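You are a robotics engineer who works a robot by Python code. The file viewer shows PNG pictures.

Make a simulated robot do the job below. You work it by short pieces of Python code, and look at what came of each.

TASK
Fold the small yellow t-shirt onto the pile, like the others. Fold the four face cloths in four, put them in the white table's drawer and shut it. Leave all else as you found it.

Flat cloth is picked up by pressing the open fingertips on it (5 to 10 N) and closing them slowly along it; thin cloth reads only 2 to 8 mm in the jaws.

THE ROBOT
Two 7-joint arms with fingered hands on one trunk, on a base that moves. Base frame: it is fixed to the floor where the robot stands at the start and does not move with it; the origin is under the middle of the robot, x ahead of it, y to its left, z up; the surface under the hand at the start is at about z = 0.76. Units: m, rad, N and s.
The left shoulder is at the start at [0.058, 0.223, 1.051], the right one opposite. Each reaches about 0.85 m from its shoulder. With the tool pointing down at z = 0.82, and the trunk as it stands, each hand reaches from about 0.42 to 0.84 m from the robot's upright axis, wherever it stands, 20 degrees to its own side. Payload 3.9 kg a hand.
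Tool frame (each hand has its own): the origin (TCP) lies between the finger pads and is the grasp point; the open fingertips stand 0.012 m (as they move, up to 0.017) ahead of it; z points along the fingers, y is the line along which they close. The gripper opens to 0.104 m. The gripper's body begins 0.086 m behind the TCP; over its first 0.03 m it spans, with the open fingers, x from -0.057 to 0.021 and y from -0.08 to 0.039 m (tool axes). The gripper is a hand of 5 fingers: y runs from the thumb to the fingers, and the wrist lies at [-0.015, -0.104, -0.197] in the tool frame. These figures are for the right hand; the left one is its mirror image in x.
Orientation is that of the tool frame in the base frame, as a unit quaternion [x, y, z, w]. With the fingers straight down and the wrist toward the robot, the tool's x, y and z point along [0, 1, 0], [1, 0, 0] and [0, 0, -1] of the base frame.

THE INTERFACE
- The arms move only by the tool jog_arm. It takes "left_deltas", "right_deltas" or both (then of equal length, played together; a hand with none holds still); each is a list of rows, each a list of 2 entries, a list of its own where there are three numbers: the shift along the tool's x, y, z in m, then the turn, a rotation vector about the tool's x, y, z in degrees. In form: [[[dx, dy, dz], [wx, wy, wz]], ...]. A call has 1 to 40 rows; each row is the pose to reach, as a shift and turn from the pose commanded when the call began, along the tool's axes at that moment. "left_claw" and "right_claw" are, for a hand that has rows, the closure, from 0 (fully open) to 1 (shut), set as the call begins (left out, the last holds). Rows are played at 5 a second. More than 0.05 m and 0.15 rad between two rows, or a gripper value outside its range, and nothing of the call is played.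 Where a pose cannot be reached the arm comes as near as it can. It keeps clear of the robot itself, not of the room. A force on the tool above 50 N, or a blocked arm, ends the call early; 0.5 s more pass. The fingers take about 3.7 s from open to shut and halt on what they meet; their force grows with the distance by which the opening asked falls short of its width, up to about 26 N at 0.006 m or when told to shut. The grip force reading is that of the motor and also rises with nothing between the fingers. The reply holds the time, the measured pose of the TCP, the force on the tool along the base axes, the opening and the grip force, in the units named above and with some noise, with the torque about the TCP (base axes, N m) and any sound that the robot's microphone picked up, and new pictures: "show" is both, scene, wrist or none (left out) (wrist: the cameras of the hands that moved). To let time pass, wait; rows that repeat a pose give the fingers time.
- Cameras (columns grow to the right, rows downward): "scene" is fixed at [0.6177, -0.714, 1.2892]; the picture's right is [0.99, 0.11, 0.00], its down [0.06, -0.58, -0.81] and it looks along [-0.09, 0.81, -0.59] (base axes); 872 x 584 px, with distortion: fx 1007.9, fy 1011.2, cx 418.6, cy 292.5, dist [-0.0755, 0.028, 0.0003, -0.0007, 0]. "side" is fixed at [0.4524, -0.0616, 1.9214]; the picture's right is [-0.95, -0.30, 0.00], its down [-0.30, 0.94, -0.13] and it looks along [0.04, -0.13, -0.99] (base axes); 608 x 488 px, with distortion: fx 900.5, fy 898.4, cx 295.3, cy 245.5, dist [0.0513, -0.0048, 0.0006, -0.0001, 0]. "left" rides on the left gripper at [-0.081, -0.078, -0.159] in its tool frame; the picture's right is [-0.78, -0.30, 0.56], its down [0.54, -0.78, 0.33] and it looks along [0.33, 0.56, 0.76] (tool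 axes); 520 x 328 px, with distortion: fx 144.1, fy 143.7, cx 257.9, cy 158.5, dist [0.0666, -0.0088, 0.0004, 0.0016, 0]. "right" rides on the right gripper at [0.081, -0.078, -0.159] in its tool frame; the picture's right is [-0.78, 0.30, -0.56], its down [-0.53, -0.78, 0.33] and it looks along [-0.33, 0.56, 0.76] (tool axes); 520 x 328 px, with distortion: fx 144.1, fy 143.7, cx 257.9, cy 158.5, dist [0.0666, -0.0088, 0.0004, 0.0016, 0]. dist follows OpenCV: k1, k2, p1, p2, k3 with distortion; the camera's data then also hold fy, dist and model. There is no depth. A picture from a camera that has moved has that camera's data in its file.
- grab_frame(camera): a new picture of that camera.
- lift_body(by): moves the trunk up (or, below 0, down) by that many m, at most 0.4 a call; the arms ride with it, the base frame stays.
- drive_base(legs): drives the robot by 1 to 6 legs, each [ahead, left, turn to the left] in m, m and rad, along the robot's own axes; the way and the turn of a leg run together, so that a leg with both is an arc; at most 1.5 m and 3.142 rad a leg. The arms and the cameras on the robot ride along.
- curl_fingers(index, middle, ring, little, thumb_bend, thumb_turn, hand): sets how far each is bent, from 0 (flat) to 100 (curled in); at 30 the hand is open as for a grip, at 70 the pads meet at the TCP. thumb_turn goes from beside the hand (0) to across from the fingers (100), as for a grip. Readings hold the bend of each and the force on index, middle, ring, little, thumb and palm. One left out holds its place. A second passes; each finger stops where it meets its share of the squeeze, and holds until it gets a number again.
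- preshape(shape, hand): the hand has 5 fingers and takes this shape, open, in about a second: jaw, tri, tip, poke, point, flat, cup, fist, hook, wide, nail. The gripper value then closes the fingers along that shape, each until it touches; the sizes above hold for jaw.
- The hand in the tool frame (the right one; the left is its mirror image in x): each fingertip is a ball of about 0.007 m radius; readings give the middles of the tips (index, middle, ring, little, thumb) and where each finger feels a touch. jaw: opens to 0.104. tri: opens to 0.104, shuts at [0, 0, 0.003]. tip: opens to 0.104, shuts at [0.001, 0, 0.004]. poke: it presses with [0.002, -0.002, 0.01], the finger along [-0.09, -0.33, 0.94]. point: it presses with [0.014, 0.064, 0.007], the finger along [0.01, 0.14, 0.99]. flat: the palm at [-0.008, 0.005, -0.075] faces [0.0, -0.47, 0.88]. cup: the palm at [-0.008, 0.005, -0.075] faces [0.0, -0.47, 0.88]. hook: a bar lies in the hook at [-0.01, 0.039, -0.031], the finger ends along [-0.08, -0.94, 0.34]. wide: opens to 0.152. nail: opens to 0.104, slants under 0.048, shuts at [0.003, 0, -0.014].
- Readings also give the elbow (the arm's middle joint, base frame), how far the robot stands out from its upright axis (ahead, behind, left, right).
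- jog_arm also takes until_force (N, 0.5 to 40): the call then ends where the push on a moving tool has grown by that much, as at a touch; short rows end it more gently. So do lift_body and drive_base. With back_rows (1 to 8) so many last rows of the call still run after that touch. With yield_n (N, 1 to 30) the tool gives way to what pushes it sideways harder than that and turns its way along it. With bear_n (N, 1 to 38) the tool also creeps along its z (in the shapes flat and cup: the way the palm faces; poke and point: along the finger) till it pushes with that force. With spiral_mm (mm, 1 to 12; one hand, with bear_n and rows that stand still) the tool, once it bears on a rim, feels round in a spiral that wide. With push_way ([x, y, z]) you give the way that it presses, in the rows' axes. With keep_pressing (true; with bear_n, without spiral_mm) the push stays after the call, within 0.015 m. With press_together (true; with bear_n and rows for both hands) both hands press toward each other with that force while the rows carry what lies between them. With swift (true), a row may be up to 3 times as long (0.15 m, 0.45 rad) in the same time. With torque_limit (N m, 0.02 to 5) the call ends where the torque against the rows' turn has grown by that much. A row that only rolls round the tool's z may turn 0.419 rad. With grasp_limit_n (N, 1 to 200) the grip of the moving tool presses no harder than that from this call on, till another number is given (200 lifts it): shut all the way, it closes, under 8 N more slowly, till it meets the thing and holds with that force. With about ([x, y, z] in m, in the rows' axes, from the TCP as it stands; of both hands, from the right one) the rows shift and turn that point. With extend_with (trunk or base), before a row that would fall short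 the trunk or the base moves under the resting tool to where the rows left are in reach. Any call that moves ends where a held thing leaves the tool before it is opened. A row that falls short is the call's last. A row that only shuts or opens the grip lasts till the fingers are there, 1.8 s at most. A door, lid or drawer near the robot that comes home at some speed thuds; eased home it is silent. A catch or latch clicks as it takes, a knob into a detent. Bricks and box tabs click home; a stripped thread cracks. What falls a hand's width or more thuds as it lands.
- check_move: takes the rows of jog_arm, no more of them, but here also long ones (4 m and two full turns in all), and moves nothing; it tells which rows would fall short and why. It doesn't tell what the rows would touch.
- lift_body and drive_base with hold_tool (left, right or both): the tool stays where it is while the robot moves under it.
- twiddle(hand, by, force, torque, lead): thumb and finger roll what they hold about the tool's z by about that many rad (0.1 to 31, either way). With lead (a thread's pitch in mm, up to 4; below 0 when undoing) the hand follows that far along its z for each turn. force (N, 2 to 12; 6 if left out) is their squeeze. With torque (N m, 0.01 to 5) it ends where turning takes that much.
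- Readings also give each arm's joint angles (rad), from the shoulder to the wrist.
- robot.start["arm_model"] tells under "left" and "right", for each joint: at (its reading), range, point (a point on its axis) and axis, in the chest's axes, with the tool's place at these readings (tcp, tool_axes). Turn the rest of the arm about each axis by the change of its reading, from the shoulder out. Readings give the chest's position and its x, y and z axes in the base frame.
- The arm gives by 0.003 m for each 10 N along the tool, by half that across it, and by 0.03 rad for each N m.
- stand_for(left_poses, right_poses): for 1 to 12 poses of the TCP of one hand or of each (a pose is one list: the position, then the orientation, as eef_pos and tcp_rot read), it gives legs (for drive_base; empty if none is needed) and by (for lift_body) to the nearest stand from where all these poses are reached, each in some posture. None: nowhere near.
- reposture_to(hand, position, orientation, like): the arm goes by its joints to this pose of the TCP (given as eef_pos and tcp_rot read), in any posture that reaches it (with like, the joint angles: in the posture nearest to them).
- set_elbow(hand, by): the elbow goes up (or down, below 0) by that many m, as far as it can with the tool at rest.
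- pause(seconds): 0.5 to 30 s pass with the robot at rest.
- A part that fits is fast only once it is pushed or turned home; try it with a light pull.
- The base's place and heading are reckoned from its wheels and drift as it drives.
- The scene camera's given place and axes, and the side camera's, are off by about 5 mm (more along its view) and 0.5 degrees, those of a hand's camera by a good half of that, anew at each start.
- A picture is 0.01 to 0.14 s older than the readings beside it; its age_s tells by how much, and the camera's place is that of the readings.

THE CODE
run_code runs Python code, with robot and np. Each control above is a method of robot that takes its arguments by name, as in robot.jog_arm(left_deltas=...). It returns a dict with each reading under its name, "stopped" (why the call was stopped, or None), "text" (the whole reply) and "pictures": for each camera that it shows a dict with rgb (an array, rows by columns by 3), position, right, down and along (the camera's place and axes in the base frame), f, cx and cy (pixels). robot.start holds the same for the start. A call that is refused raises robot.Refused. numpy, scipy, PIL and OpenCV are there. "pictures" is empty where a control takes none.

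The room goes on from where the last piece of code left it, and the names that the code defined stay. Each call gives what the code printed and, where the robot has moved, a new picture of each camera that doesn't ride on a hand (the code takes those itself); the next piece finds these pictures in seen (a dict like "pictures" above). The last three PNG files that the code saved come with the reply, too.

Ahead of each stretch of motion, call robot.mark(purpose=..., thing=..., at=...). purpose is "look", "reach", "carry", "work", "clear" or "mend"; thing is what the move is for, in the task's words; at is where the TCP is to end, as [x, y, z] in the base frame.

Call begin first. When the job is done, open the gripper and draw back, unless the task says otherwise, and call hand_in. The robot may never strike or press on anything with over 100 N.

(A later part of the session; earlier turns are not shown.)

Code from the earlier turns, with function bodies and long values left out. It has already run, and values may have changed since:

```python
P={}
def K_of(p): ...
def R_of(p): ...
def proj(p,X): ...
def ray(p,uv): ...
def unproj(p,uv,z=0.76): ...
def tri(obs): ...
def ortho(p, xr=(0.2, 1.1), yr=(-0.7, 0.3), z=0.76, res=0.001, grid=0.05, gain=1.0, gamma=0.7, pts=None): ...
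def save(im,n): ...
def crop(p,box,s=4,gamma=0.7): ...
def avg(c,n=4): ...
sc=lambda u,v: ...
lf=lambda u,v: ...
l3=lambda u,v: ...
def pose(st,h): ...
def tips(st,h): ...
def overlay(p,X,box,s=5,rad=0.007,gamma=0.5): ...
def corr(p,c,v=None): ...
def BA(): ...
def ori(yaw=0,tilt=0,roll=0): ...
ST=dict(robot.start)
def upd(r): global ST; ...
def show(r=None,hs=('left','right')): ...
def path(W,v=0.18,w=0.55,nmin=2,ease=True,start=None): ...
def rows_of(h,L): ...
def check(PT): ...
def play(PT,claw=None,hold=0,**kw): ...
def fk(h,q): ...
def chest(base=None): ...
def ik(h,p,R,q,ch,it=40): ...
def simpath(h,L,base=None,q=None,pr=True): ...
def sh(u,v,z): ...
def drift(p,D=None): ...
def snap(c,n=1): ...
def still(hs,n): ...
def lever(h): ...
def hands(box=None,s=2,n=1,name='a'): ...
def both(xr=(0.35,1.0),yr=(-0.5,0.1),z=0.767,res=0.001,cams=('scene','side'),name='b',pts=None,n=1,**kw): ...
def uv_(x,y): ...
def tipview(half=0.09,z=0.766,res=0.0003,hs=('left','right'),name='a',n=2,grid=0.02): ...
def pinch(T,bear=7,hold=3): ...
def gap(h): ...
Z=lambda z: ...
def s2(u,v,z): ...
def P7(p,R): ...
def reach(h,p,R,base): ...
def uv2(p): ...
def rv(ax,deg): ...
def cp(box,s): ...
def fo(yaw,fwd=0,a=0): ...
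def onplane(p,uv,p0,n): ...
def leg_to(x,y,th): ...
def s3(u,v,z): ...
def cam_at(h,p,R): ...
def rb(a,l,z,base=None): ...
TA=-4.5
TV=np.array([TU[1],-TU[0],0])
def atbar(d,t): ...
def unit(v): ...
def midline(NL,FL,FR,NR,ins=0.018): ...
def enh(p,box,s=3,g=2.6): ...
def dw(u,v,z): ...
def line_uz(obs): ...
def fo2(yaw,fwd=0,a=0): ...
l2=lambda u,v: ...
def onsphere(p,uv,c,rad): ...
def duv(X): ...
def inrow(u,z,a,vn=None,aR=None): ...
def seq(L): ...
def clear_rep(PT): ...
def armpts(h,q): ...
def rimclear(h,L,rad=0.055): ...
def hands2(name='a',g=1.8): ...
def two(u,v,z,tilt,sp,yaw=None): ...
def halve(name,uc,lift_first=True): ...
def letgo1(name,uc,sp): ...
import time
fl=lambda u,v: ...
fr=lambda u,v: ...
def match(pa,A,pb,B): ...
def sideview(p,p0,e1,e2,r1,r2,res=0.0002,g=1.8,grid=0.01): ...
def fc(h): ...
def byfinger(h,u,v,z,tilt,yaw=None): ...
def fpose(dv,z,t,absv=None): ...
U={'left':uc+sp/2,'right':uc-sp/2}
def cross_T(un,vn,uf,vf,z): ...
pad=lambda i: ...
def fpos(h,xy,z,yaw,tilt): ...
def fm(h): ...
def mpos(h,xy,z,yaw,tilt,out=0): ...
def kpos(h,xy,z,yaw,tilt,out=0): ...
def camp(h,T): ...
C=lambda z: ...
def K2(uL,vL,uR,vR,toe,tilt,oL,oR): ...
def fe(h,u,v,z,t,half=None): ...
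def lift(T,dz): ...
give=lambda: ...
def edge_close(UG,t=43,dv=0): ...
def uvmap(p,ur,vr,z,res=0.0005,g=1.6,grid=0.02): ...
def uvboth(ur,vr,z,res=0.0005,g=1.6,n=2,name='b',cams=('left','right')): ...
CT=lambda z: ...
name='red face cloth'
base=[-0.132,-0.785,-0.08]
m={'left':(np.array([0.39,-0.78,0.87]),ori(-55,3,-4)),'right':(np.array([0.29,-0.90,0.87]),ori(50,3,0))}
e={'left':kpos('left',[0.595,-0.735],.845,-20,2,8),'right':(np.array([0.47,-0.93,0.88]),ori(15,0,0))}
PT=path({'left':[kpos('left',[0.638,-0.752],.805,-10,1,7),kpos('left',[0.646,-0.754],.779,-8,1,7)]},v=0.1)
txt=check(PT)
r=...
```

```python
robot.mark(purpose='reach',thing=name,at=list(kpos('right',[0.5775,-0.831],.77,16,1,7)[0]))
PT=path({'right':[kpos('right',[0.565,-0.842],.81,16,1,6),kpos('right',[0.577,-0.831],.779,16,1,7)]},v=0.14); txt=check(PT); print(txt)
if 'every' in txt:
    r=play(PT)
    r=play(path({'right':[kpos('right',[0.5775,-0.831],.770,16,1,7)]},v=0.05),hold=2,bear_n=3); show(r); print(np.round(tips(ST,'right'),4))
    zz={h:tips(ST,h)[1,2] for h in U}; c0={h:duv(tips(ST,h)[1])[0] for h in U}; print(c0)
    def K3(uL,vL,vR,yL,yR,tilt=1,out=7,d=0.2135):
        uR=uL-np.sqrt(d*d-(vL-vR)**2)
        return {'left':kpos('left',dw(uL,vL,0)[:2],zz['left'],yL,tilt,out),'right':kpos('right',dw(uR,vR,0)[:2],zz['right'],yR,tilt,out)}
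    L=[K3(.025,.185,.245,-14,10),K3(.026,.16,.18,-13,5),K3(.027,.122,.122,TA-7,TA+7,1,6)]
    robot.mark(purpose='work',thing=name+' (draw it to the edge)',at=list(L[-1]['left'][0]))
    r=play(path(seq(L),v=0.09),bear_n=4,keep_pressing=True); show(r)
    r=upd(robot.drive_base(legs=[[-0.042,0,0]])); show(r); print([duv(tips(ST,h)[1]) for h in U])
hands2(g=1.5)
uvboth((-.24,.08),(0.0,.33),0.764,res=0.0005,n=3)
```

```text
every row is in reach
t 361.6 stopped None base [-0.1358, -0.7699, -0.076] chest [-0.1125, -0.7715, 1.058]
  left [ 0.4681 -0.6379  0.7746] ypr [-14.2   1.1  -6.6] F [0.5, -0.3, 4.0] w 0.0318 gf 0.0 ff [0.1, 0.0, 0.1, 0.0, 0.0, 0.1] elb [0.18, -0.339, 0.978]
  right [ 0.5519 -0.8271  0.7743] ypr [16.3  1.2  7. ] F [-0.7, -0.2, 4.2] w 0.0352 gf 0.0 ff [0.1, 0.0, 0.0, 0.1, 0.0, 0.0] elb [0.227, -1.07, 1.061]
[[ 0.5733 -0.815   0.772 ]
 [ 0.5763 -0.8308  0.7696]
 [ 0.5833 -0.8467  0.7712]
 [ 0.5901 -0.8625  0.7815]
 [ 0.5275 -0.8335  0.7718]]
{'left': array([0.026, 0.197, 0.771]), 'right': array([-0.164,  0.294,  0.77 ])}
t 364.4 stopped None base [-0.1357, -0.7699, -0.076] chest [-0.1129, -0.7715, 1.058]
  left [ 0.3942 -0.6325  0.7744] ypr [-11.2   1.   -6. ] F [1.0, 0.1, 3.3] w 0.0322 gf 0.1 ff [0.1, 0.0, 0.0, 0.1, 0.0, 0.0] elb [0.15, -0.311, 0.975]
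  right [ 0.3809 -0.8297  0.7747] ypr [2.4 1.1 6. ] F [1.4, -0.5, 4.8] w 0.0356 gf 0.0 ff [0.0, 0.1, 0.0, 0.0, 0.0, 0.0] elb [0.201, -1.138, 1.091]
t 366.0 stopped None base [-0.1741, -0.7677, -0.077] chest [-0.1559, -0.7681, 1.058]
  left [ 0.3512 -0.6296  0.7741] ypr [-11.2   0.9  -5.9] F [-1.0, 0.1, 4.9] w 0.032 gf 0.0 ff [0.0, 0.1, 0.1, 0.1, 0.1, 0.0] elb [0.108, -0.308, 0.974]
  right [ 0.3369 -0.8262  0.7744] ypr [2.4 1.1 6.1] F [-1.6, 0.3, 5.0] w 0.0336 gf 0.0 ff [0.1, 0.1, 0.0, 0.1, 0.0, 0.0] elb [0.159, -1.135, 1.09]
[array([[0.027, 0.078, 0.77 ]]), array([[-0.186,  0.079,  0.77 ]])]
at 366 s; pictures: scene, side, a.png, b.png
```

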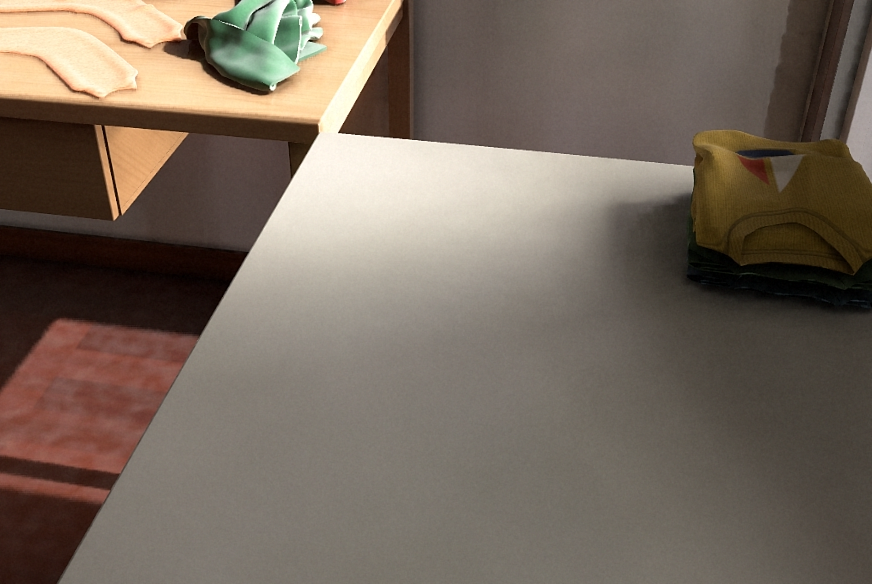

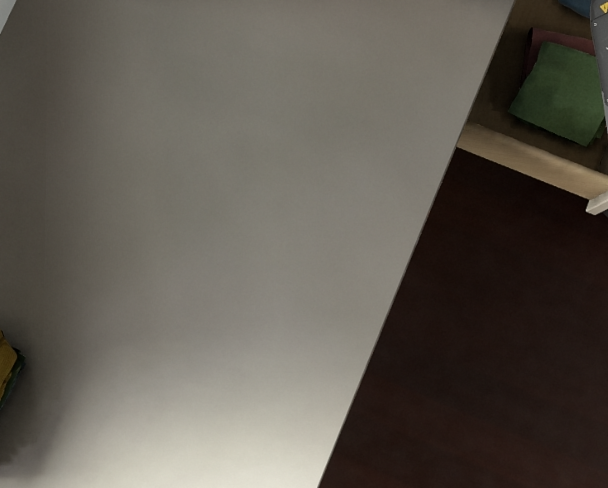

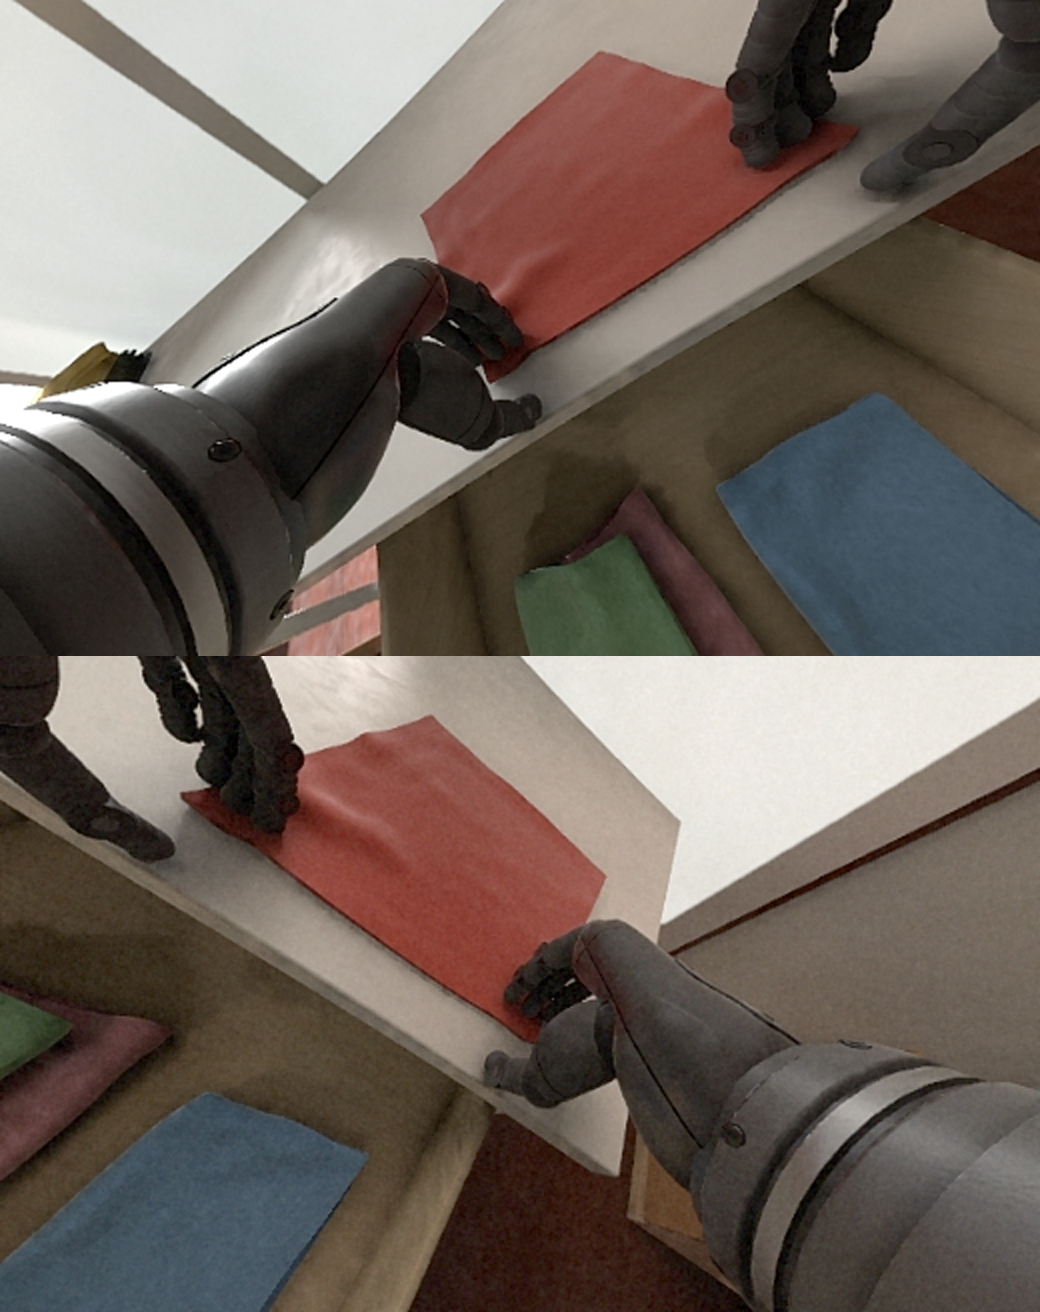

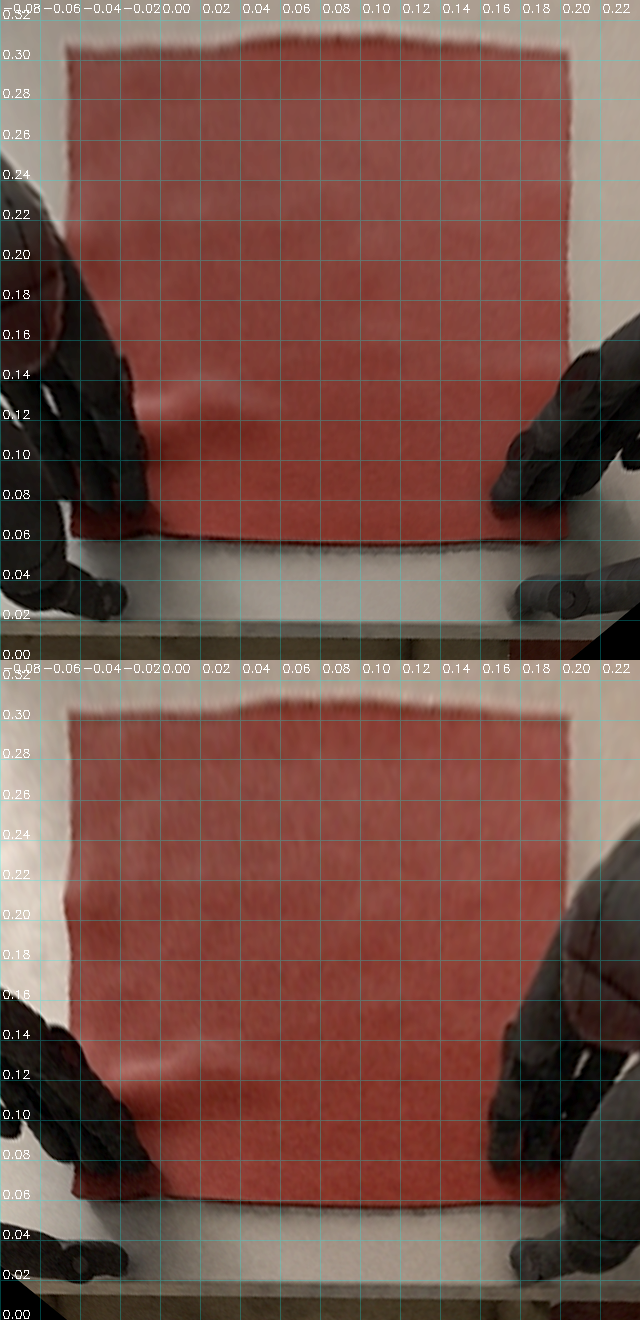

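```python
zz={h:tips(ST,h)[1,2] for h in U}
D1=K3(.028,.0185,.021,TA-5,TA+5,2,3,d=.2145)
UG={'left':.022,'right':-.181}
S0={h:fe(h,(duv(D1[h][0])[0,0]+UG[h])/2,.021,.7738,18) for h in U}
S1={h:fe(h,UG[h],.021,.772,43) for h in U}
uc=-.0795; sp=.205
Lp=[D1,S0,S1,two(uc,-.004,.82,28,sp),two(uc,-.028,.91,10,sp),two(uc,-.04,.992,2,sp),two(uc,-.038,.935,2,sp),two(uc,-.005,.897,2,sp),two(uc,.2,.882,4,sp),two(uc,.056,.785,30,sp)]
for h in U:
    q,w=simpath(h,seq(Lp)[h],pr=False); print(h,w,[x[0] for x in rimclear(h,seq(Lp)[h])])
txt=check(path(seq(Lp))); print(txt)
if 'every' in txt:
    robot.mark(purpose='reach',thing=name+' (near corners)',at=list(S1['left'][0]))
    r=play(path(seq([D1]),v=0.06),bear_n=3.5); show(r); print([duv(tips(ST,h)[1]) for h in U])
    g_=give(); U0=lift({h:pose(ST,h) for h in U},.004)
    r=play(path(seq([lift(x,g_) for x in(U0,S0,S1)]),v=0.06,w=0.55)); show(r); print([duv(tips(ST,h)[[0,1,2,4]]) for h in U])
    hands2(g=1.8)
    a=sideview(P['right'],dw(0.046,0,0),TV,[0,0,1],(-0.04,0.08),(0.73,0.80),res=0.0002,g=2.2)
    b=sideview(P['left'],dw(-0.204,0,0),TV,[0,0,1],(-0.04,0.08),(0.73,0.80),res=0.0002,g=2.2)
    save(np.vstack([a,b]),'b')
```

```text
left 3.6068420102293655e-16 [0.135, 0.132, 0.046, 0.149, 0.249, 0.312, 0.296, 0.249, 0.234, 0.102]
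right 3.3860096339906186e-16 [0.134, 0.129, 0.045, 0.149, 0.267, 0.35, 0.296, 0.249, 0.233, 0.102]
left hand would fall short: row 13, 14, 15, 16, 17 (row 13: joint 4 at its end (1 is at the shoulder); short by 0.021 m and 0.07 rad; another posture of the arm reaches the last pose; with extend_with the robot looks for a place from which the rows are in reach)
at 366 s; pictures: scene, side
```

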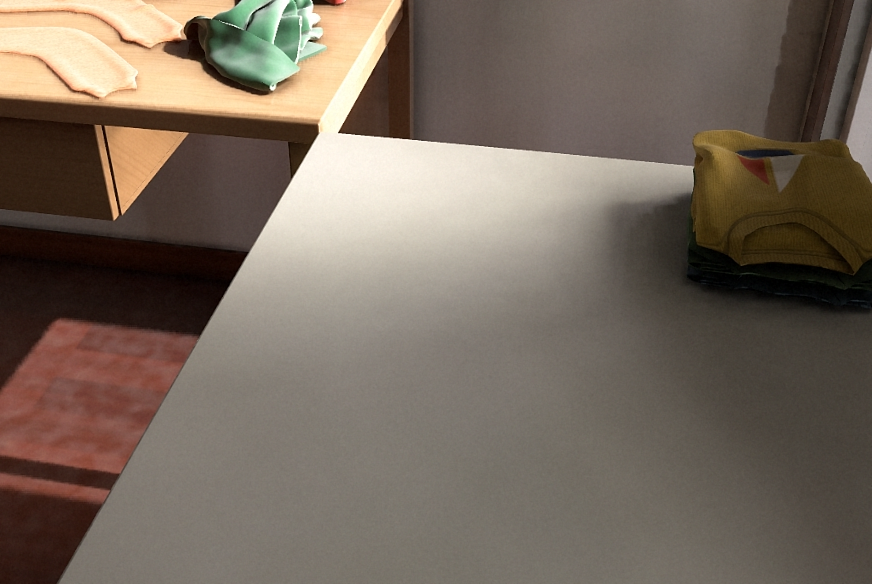

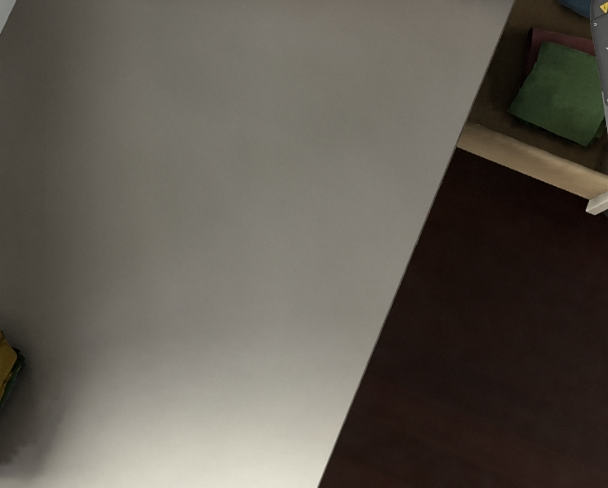

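```python
LIFT=lambda sp:[two(-.082,.012,.82,24,sp-.002),two(-.092,.002,.905,4,sp),two(-.10,-.037,.992,-2,sp)]
WIPE=lambda sp:[two(-.10,-.034,.935,-4,sp),two(-.10,-.003,.897,-2,sp),two(-.10,.09,.885,2,sp),two(-.10,.203,.882,4,sp)]
Lp=[D1,S0,S1]+LIFT(sp)+WIPE(sp)+[two(-.10,.056,.785,30,sp)]
txt=check(path(seq(Lp))); print(txt)
if 'every' in txt:
    robot.mark(purpose='reach',thing=name+' (near corners)',at=list(S1['left'][0]))
    r=play(path(seq([D1]),v=0.06),bear_n=3.5); show(r); print([duv(tips(ST,h)[1]) for h in U])
    g_=give(); U0=lift({h:pose(ST,h) for h in U},.004)
    r=play(path(seq([lift(x,g_) for x in(U0,S0,S1)]),v=0.06,w=0.55)); show(r); print([duv(tips(ST,h)[[0,1,2,4]]) for h in U])
    hands2(g=1.8)
    a=sideview(P['right'],dw(0.046,0,0),TV,[0,0,1],(-0.04,0.08),(0.73,0.80),res=0.0002,g=2.2)
    b=sideview(P['left'],dw(-0.204,0,0),TV,[0,0,1],(-0.04,0.08),(0.73,0.80),res=0.0002,g=2.2)
    save(np.vstack([a,b]),'b')
```

```text
every row is in reach
t 367.9 stopped None base [-0.1742, -0.7677, -0.077] chest [-0.1554, -0.7679, 1.0579]
  left [ 0.2928 -0.6255  0.7731] ypr [-9.7  2.1 -3.2] F [0.0, 0.2, 2.6] w 0.0314 gf 0.1 ff [0.0, 0.1, 0.0, 0.0, 0.0, 0.1] elb [0.09, -0.295, 0.97]
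  right [ 0.2803 -0.8209  0.7739] ypr [0.9 2.3 2.9] F [0.9, 0.4, 2.8] w 0.0356 gf 0.0 ff [0.1, 0.0, 0.0, 0.0, 0.0, 0.0] elb [0.163, -1.126, 1.087]
[array([[0.027, 0.019, 0.77 ]]), array([[-0.186,  0.023,  0.77 ]])]
t 371.4 stopped None base [-0.1742, -0.7677, -0.077] chest [-0.1557, -0.7677, 1.0582]
  left [ 0.2979 -0.6219  0.7586] ypr [-8.5 42.9  0. ] F [0.6, 0.5, 0.4] w 0.033 gf 0.0 ff [0.1, 0.1, 0.1, 0.0, 0.0, 0.0] elb [0.038, -0.289, 0.909]
  right [ 0.2827 -0.8263  0.7575] ypr [-0.5 42.7 -0.2] F [-1.0, -0.1, 1.0] w 0.034 gf 0.1 ff [0.1, 0.0, 0.0, 0.1, 0.0, 0.0] elb [0.175, -1.079, 0.986]
[array([[ 0.016,  0.021,  0.772],
       [ 0.032,  0.021,  0.772],
       [ 0.049,  0.02 ,  0.775],
       [ 0.023, -0.017,  0.739]]), array([[-0.175,  0.022,  0.771],
       [-0.192,  0.022,  0.771],
       [-0.209,  0.021,  0.774],
       [-0.183, -0.016,  0.739]])]
at 371 s; pictures: scene, side, a.png, b.png
```

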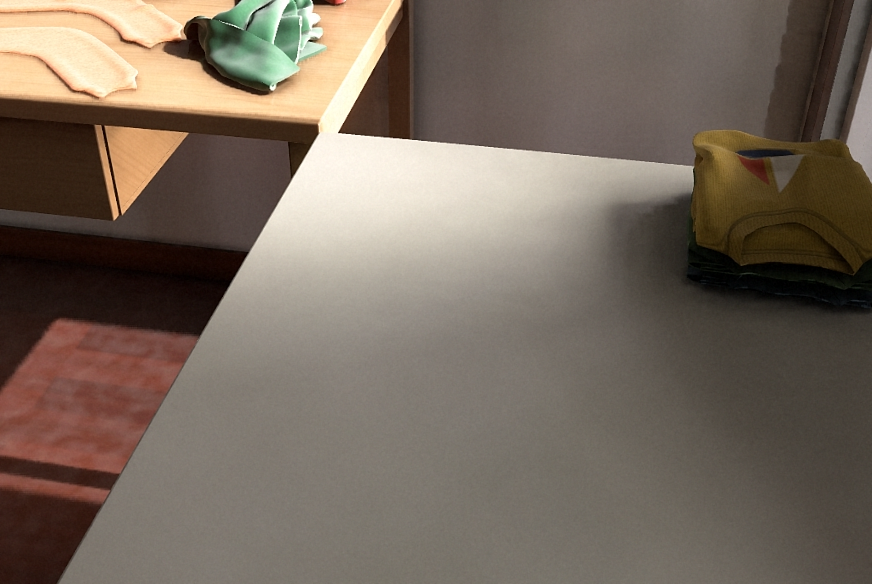

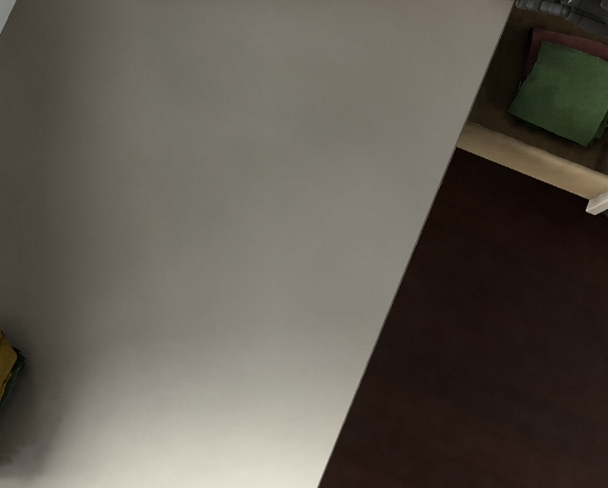

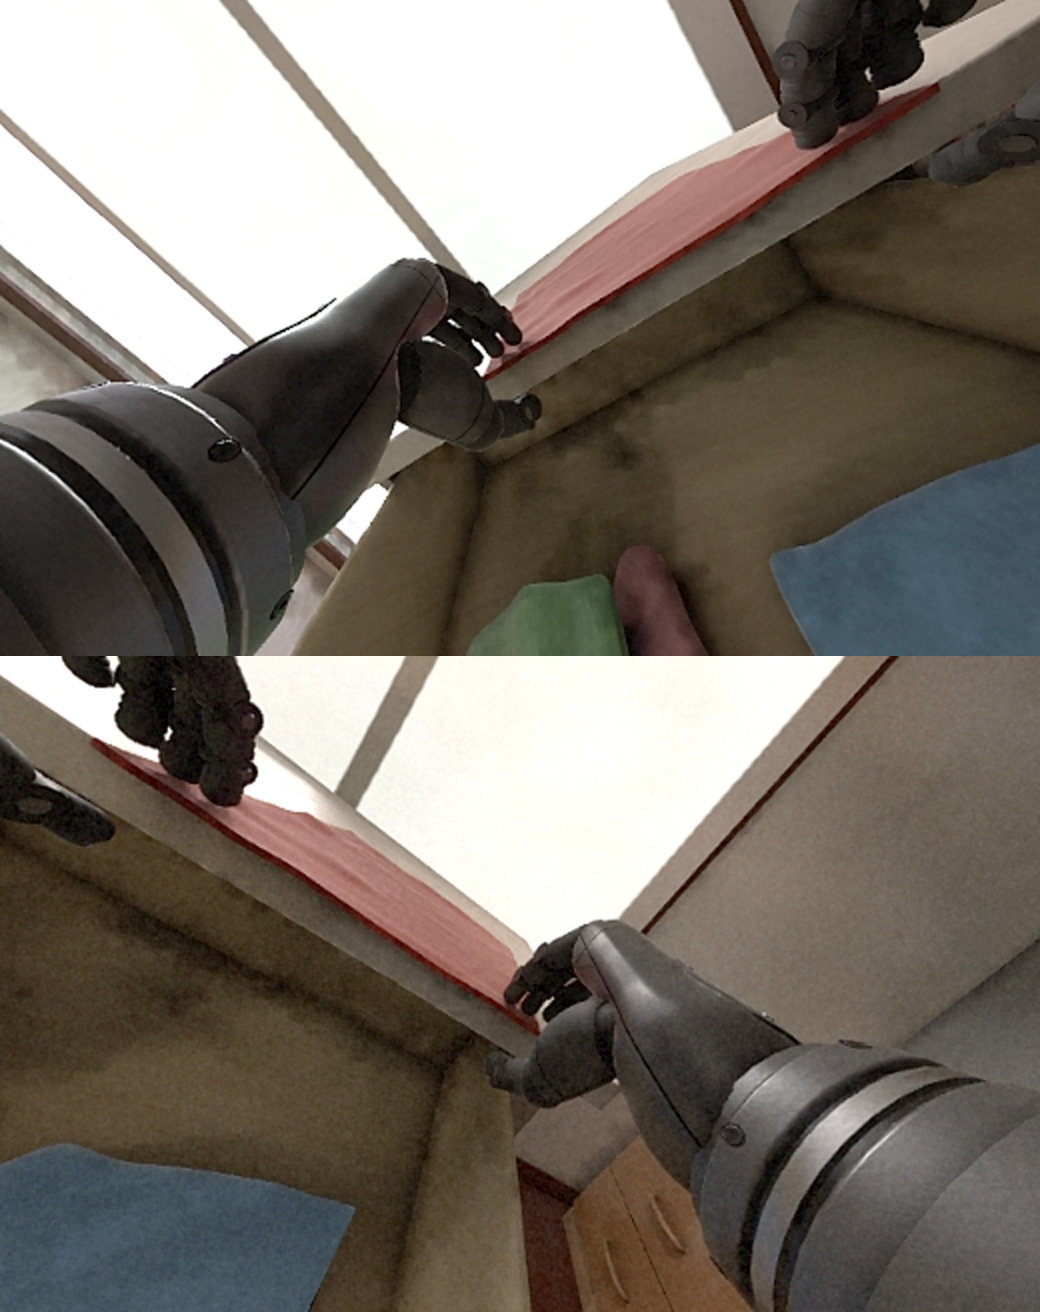

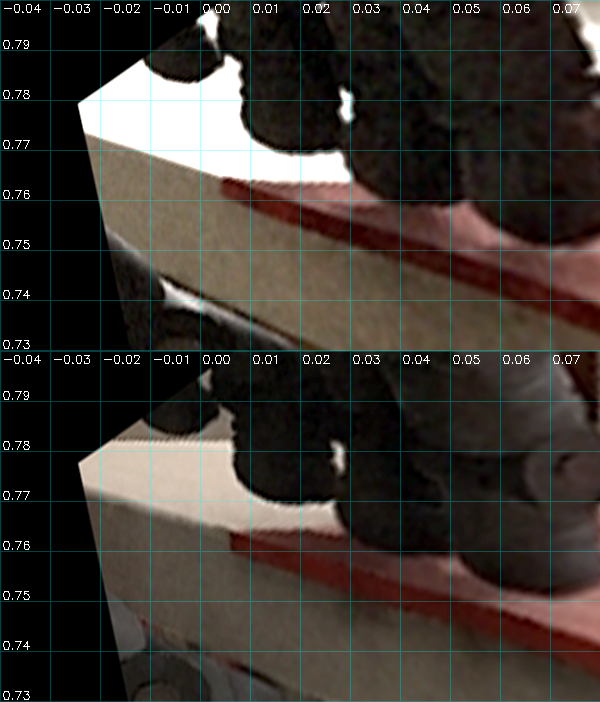

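```python
ks=[(.0425,.027,.7745),(.037,.031,.7735),(.0315,.029,.771),(.026,.026,.770),(.021,.0225,.7705),(.0154,.019,.7725),(.013,.0175,.774)]
PT={h:[fe(h,UG[h],v,z,43,half=d/2) for d,v,z in ks] for h in UG}
r=play(PT,claw=1.0,hold=3); show(r); print([gap(h) for h in UG])
hands2(g=1.8)
```

```text
t 373.7 stopped None base [-0.1742, -0.7677, -0.077] chest [-0.1559, -0.7678, 1.0585]
  left [ 0.308  -0.6225  0.773 ] ypr [-8.4 43.   0.1] F [0.3, -0.2, 0.3] w 0.0 gf 25.9 ff [0.1, 0.0, 0.0, 0.0, 0.1, 0.1] elb [0.043, -0.288, 0.915]
  right [ 0.2917 -0.827   0.7727] ypr [-0.9 43.1  0.4] F [-0.4, 0.0, 1.2] w 0.0 gf 26.0 ff [0.0, 0.1, 0.0, 0.0, 0.1, 0.0] elb [0.156, -1.112, 0.958]
[np.float64(0.013), np.float64(0.0116)]
at 374 s; pictures: scene, side, a.png
```

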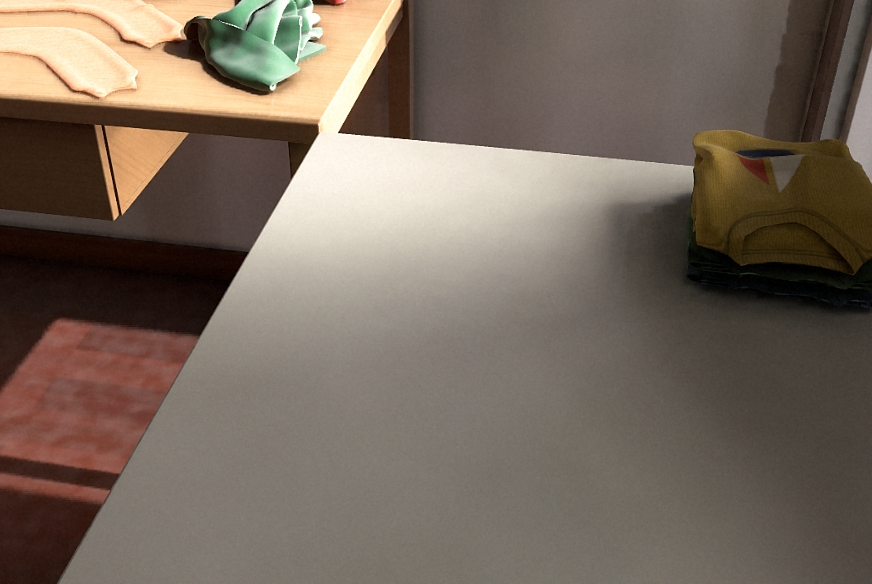

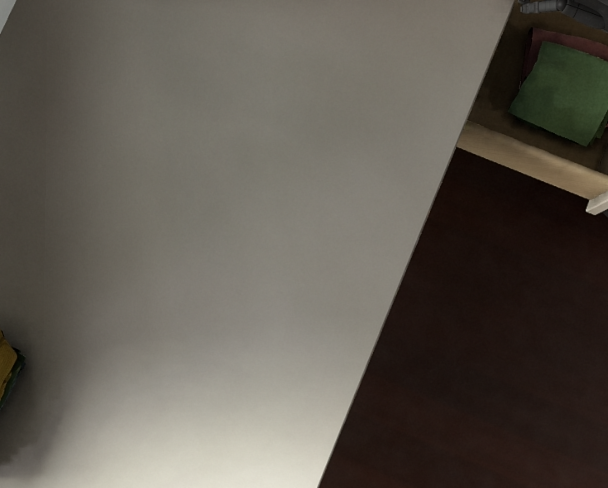

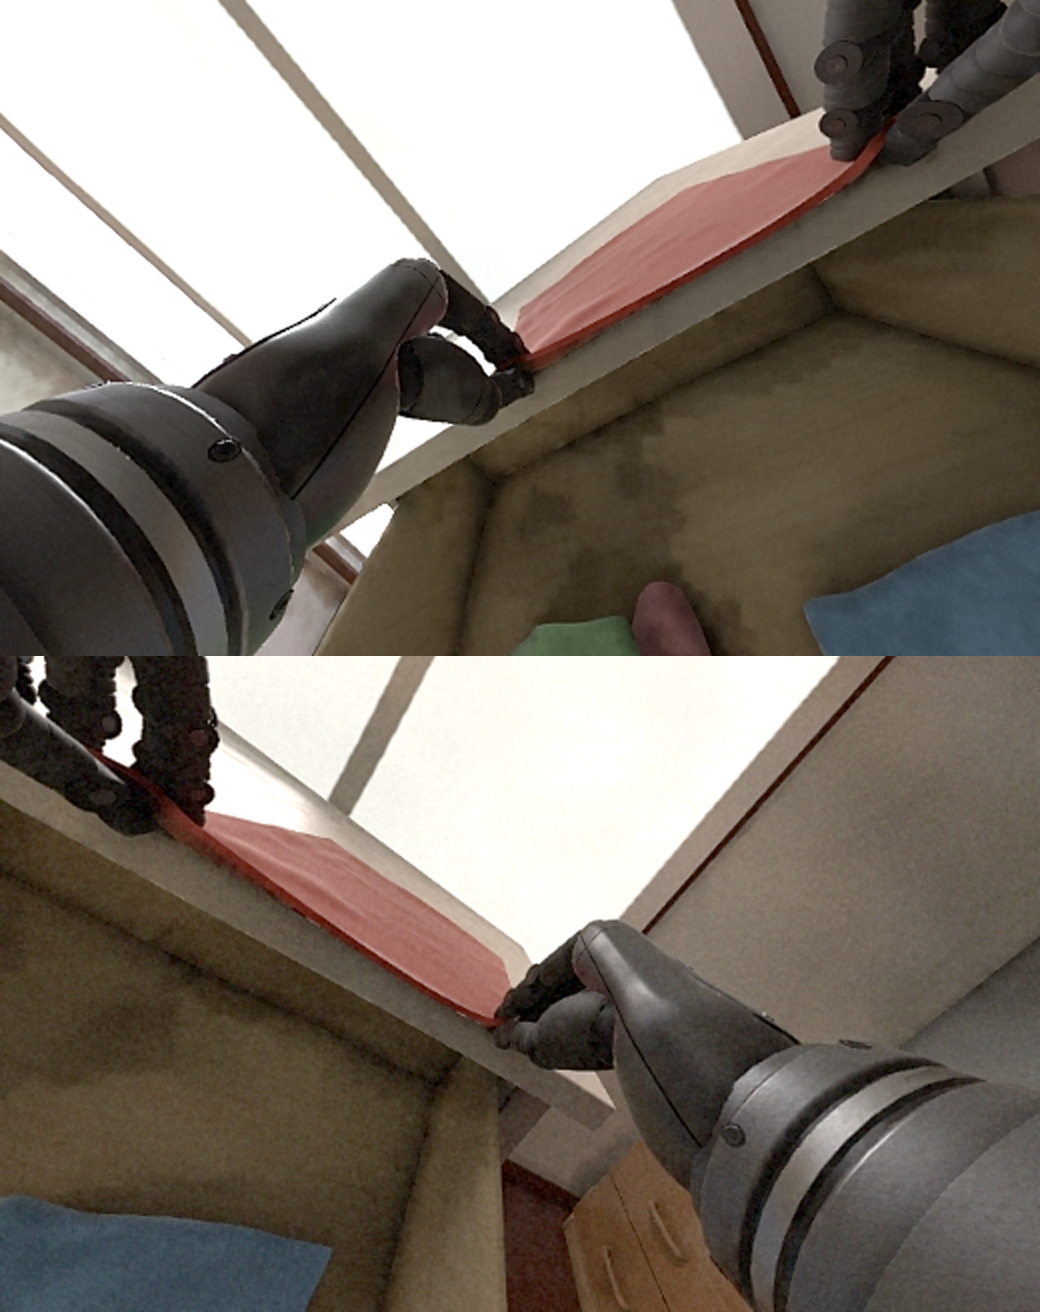

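```python
sp=0.2045; uc=-0.08
LIFT=[two(uc,.014,.82,24,sp),two(uc,.004,.905,3,sp),two(uc,-.036,1.003,-3,sp)]
WIPE=[two(uc,-.034,.962,-4,sp),two(uc,.005,.94,-2,sp),two(uc,.10,.915,2,sp),two(uc,.21,.886,4,sp)]
txt=check(path(seq(LIFT+WIPE))); print(txt)
if 'every' in txt:
    robot.mark(purpose='work',thing=name+' (first fold)',at=list(LIFT[-1]['left'][0]))
    r=play(path(seq(LIFT),v=0.12)); show(r); print([gap(h) for h in U])
    P['left']=snap('left',1); P['right']=snap('right',1)
    save(np.vstack([enh(P['left'],(240,20,490,240),s=3,g=2.4),enh(P['right'],(20,20,270,240),s=3,g=2.4)]),'a')
```

```text
every row is in reach
t 376.9 stopped None base [-0.1742, -0.7677, -0.077] chest [-0.1547, -0.768, 1.0572]
  left [ 0.2618 -0.62    1.0025] ypr [-8.4 -2.9  0.2] F [0.2, -0.6, -0.3] w 0.0 gf 26.0 ff [0.0, 0.0, 0.0, 0.0, 0.1, 0.0] elb [0.133, -0.32, 1.08]
  right [ 0.2469 -0.8227  1.0028] ypr [-0.6 -3.1 -0. ] F [0.1, 0.8, -0.1] w 0.0 gf 25.8 ff [0.0, 0.0, 0.1, 0.1, 0.0, 0.0] elb [0.146, -1.134, 1.147]
[np.float64(0.0126), np.float64(0.0114)]
at 378 s; pictures: scene, side, a.png
```

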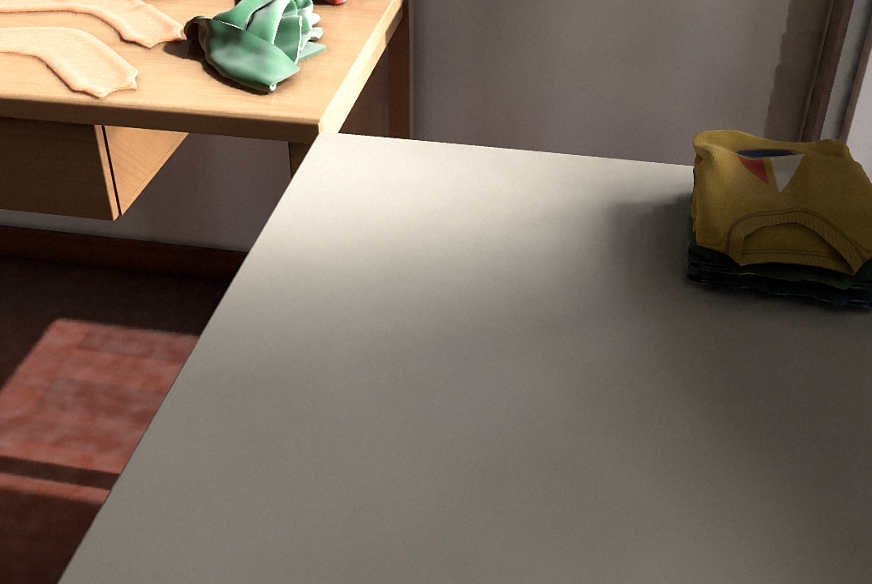

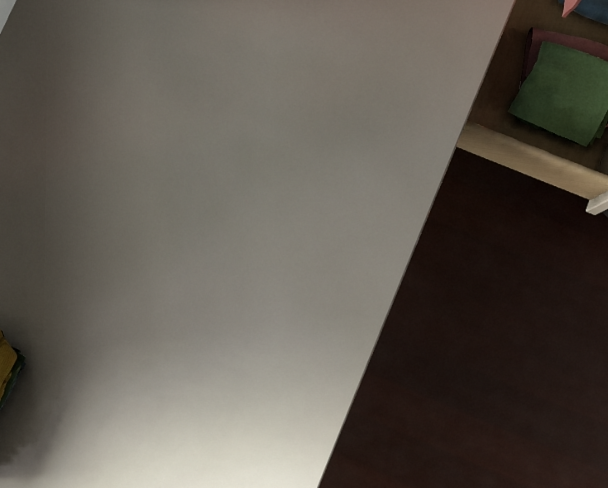

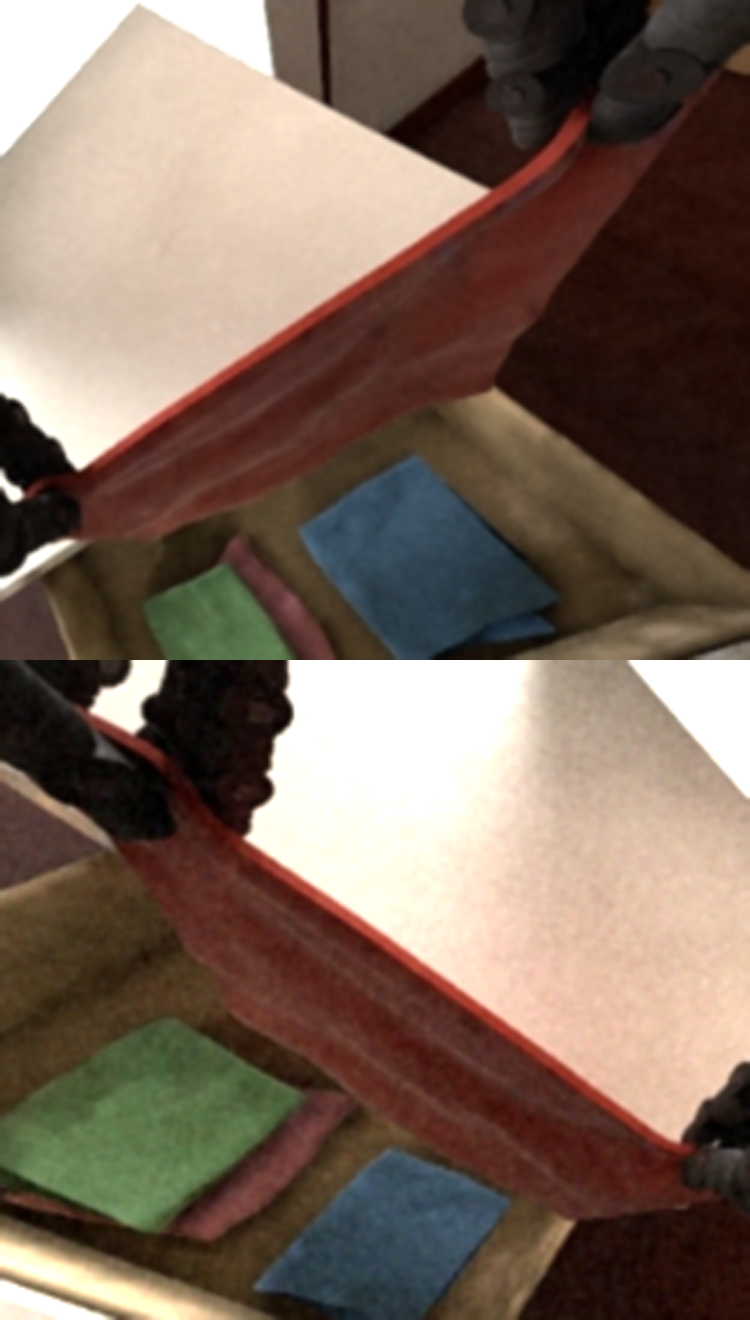

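```python
time.sleep(2.0)
robot.mark(purpose='work',thing=name+' (first fold)',at=list(two(uc,.056,.784,30,sp)['left'][0]))
r=play(path(seq(WIPE),v=0.11)); show(r); print([gap(h) for h in U])
P['left']=snap('left',1); P['right']=snap('right',1)
save(np.vstack([uvmap(P[c],(-.24,.08),(0.0,.2),0.764,0.0005) for c in U]),'b')
save(np.vstack([enh(P[c],(0,0,520,328),s=2,g=1.8) for c in U]),'a')
```

```text
t 382.0 stopped None base [-0.1742, -0.7677, -0.077] chest [-0.1536, -0.7681, 1.0583]
  left [ 0.507  -0.6394  0.8856] ypr [-8.7  3.8  0. ] F [0.3, -0.3, 0.3] w 0.0 gf 26.3 ff [0.0, 0.0, 0.0, 0.1, 0.1, 0.0] elb [0.186, -0.392, 1.017]
  right [ 0.4909 -0.8422  0.8858] ypr [-0.1  3.8  0.1] F [-0.1, 0.8, 0.2] w 0.0 gf 25.6 ff [0.0, 0.0, 0.0, 0.1, 0.0, 0.1] elb [0.178, -1.092, 1.064]
[np.float64(0.0126), np.float64(0.0114)]
at 382 s; pictures: scene, side, b.png, a.png
```

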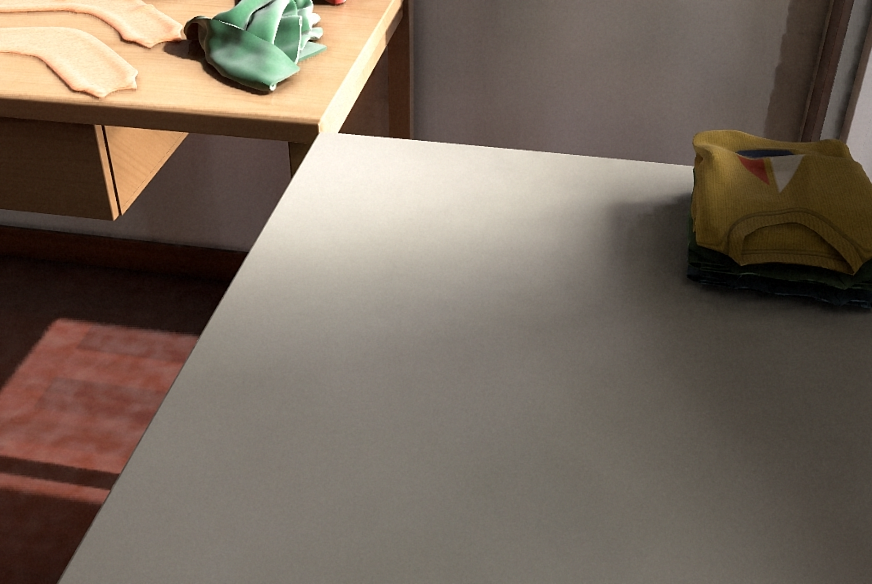

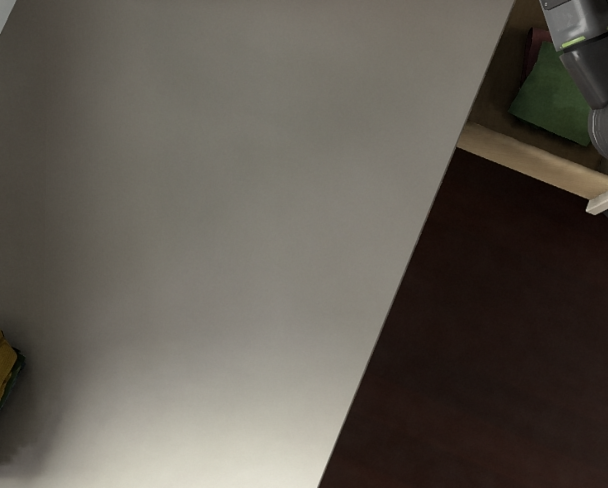

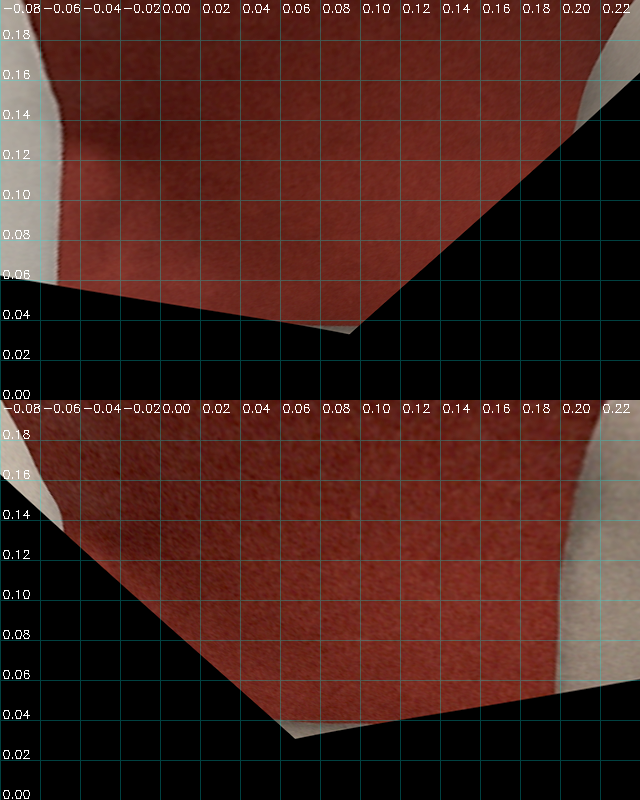

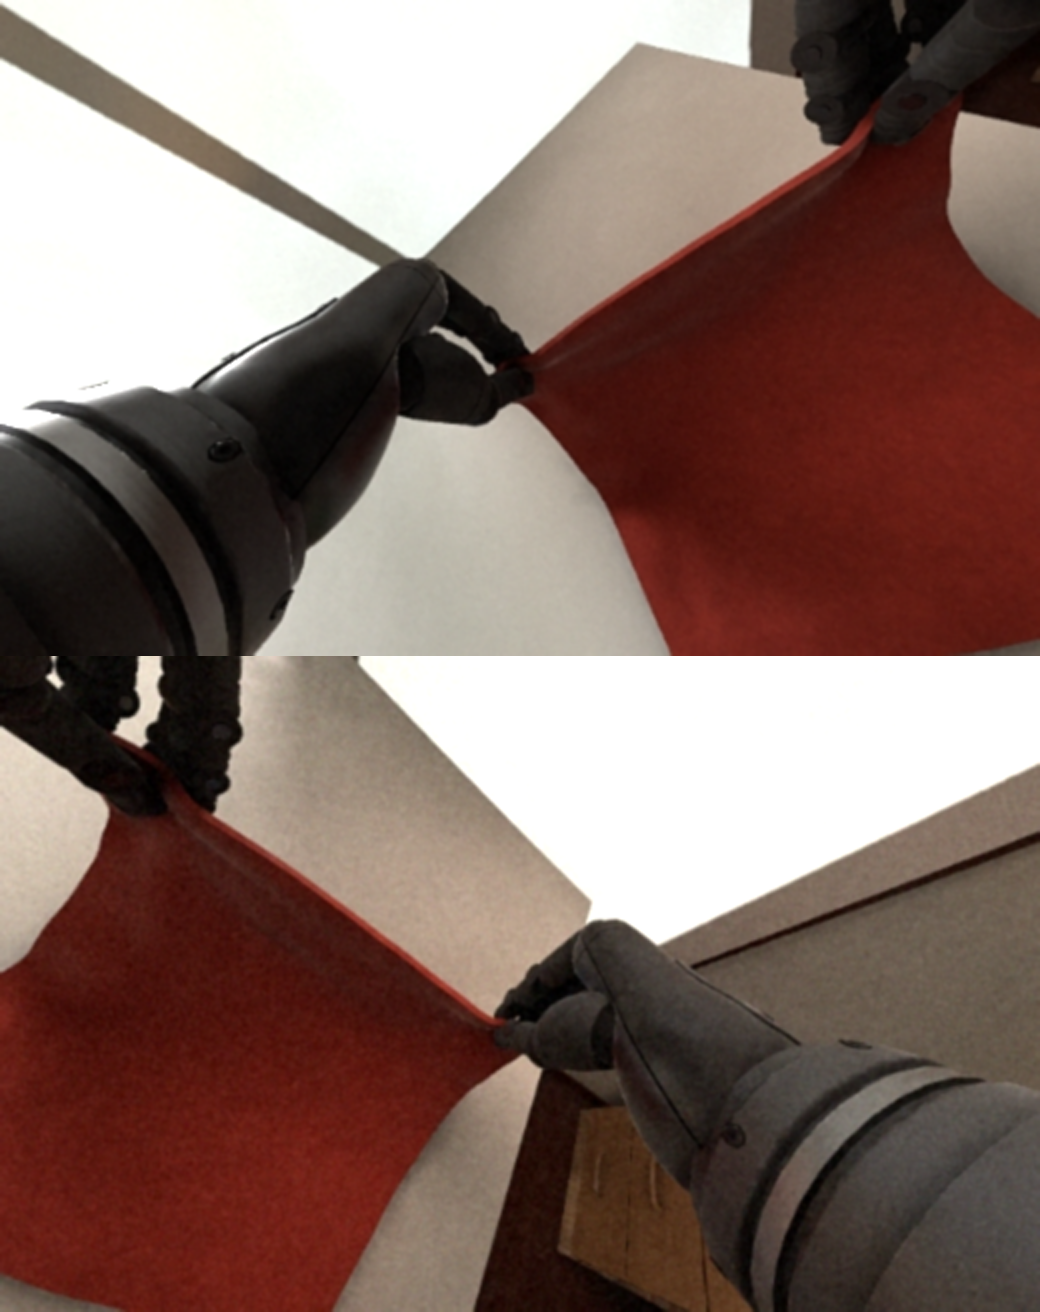

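```python
uc=-0.075
L=[two(-.078,.178,.874,9,sp),two(-.076,.135,.852,16,sp),two(uc,.094,.820,23,sp)]
r=play(path(seq(L),v=0.09)); show(r); print([gap(h) for h in U])
hands2(g=1.8)
uvboth((-.235,.085),(-.01,.15),0.764,res=0.0003,g=2.0)
```

```text
t 384.6 stopped None base [-0.1741, -0.7677, -0.077] chest [-0.155, -0.7679, 1.0586]
  left [ 0.3916 -0.6252  0.8203] ypr [-8.2 22.9 -0.1] F [0.7, 0.0, 0.1] w 0.0 gf 26.0 ff [0.1, 0.2, 0.0, 0.0, 0.0, 0.0] elb [0.101, -0.307, 0.96]
  right [ 0.3757 -0.8279  0.8196] ypr [-0.6 22.8 -0.2] F [-0.1, 0.5, 0.0] w 0.0 gf 26.1 ff [0.1, 0.0, 0.0, 0.1, 0.0, 0.0] elb [0.158, -1.137, 1.013]
[np.float64(0.0126), np.float64(0.0122)]
at 385 s; pictures: scene, side, a.png, b.png
```

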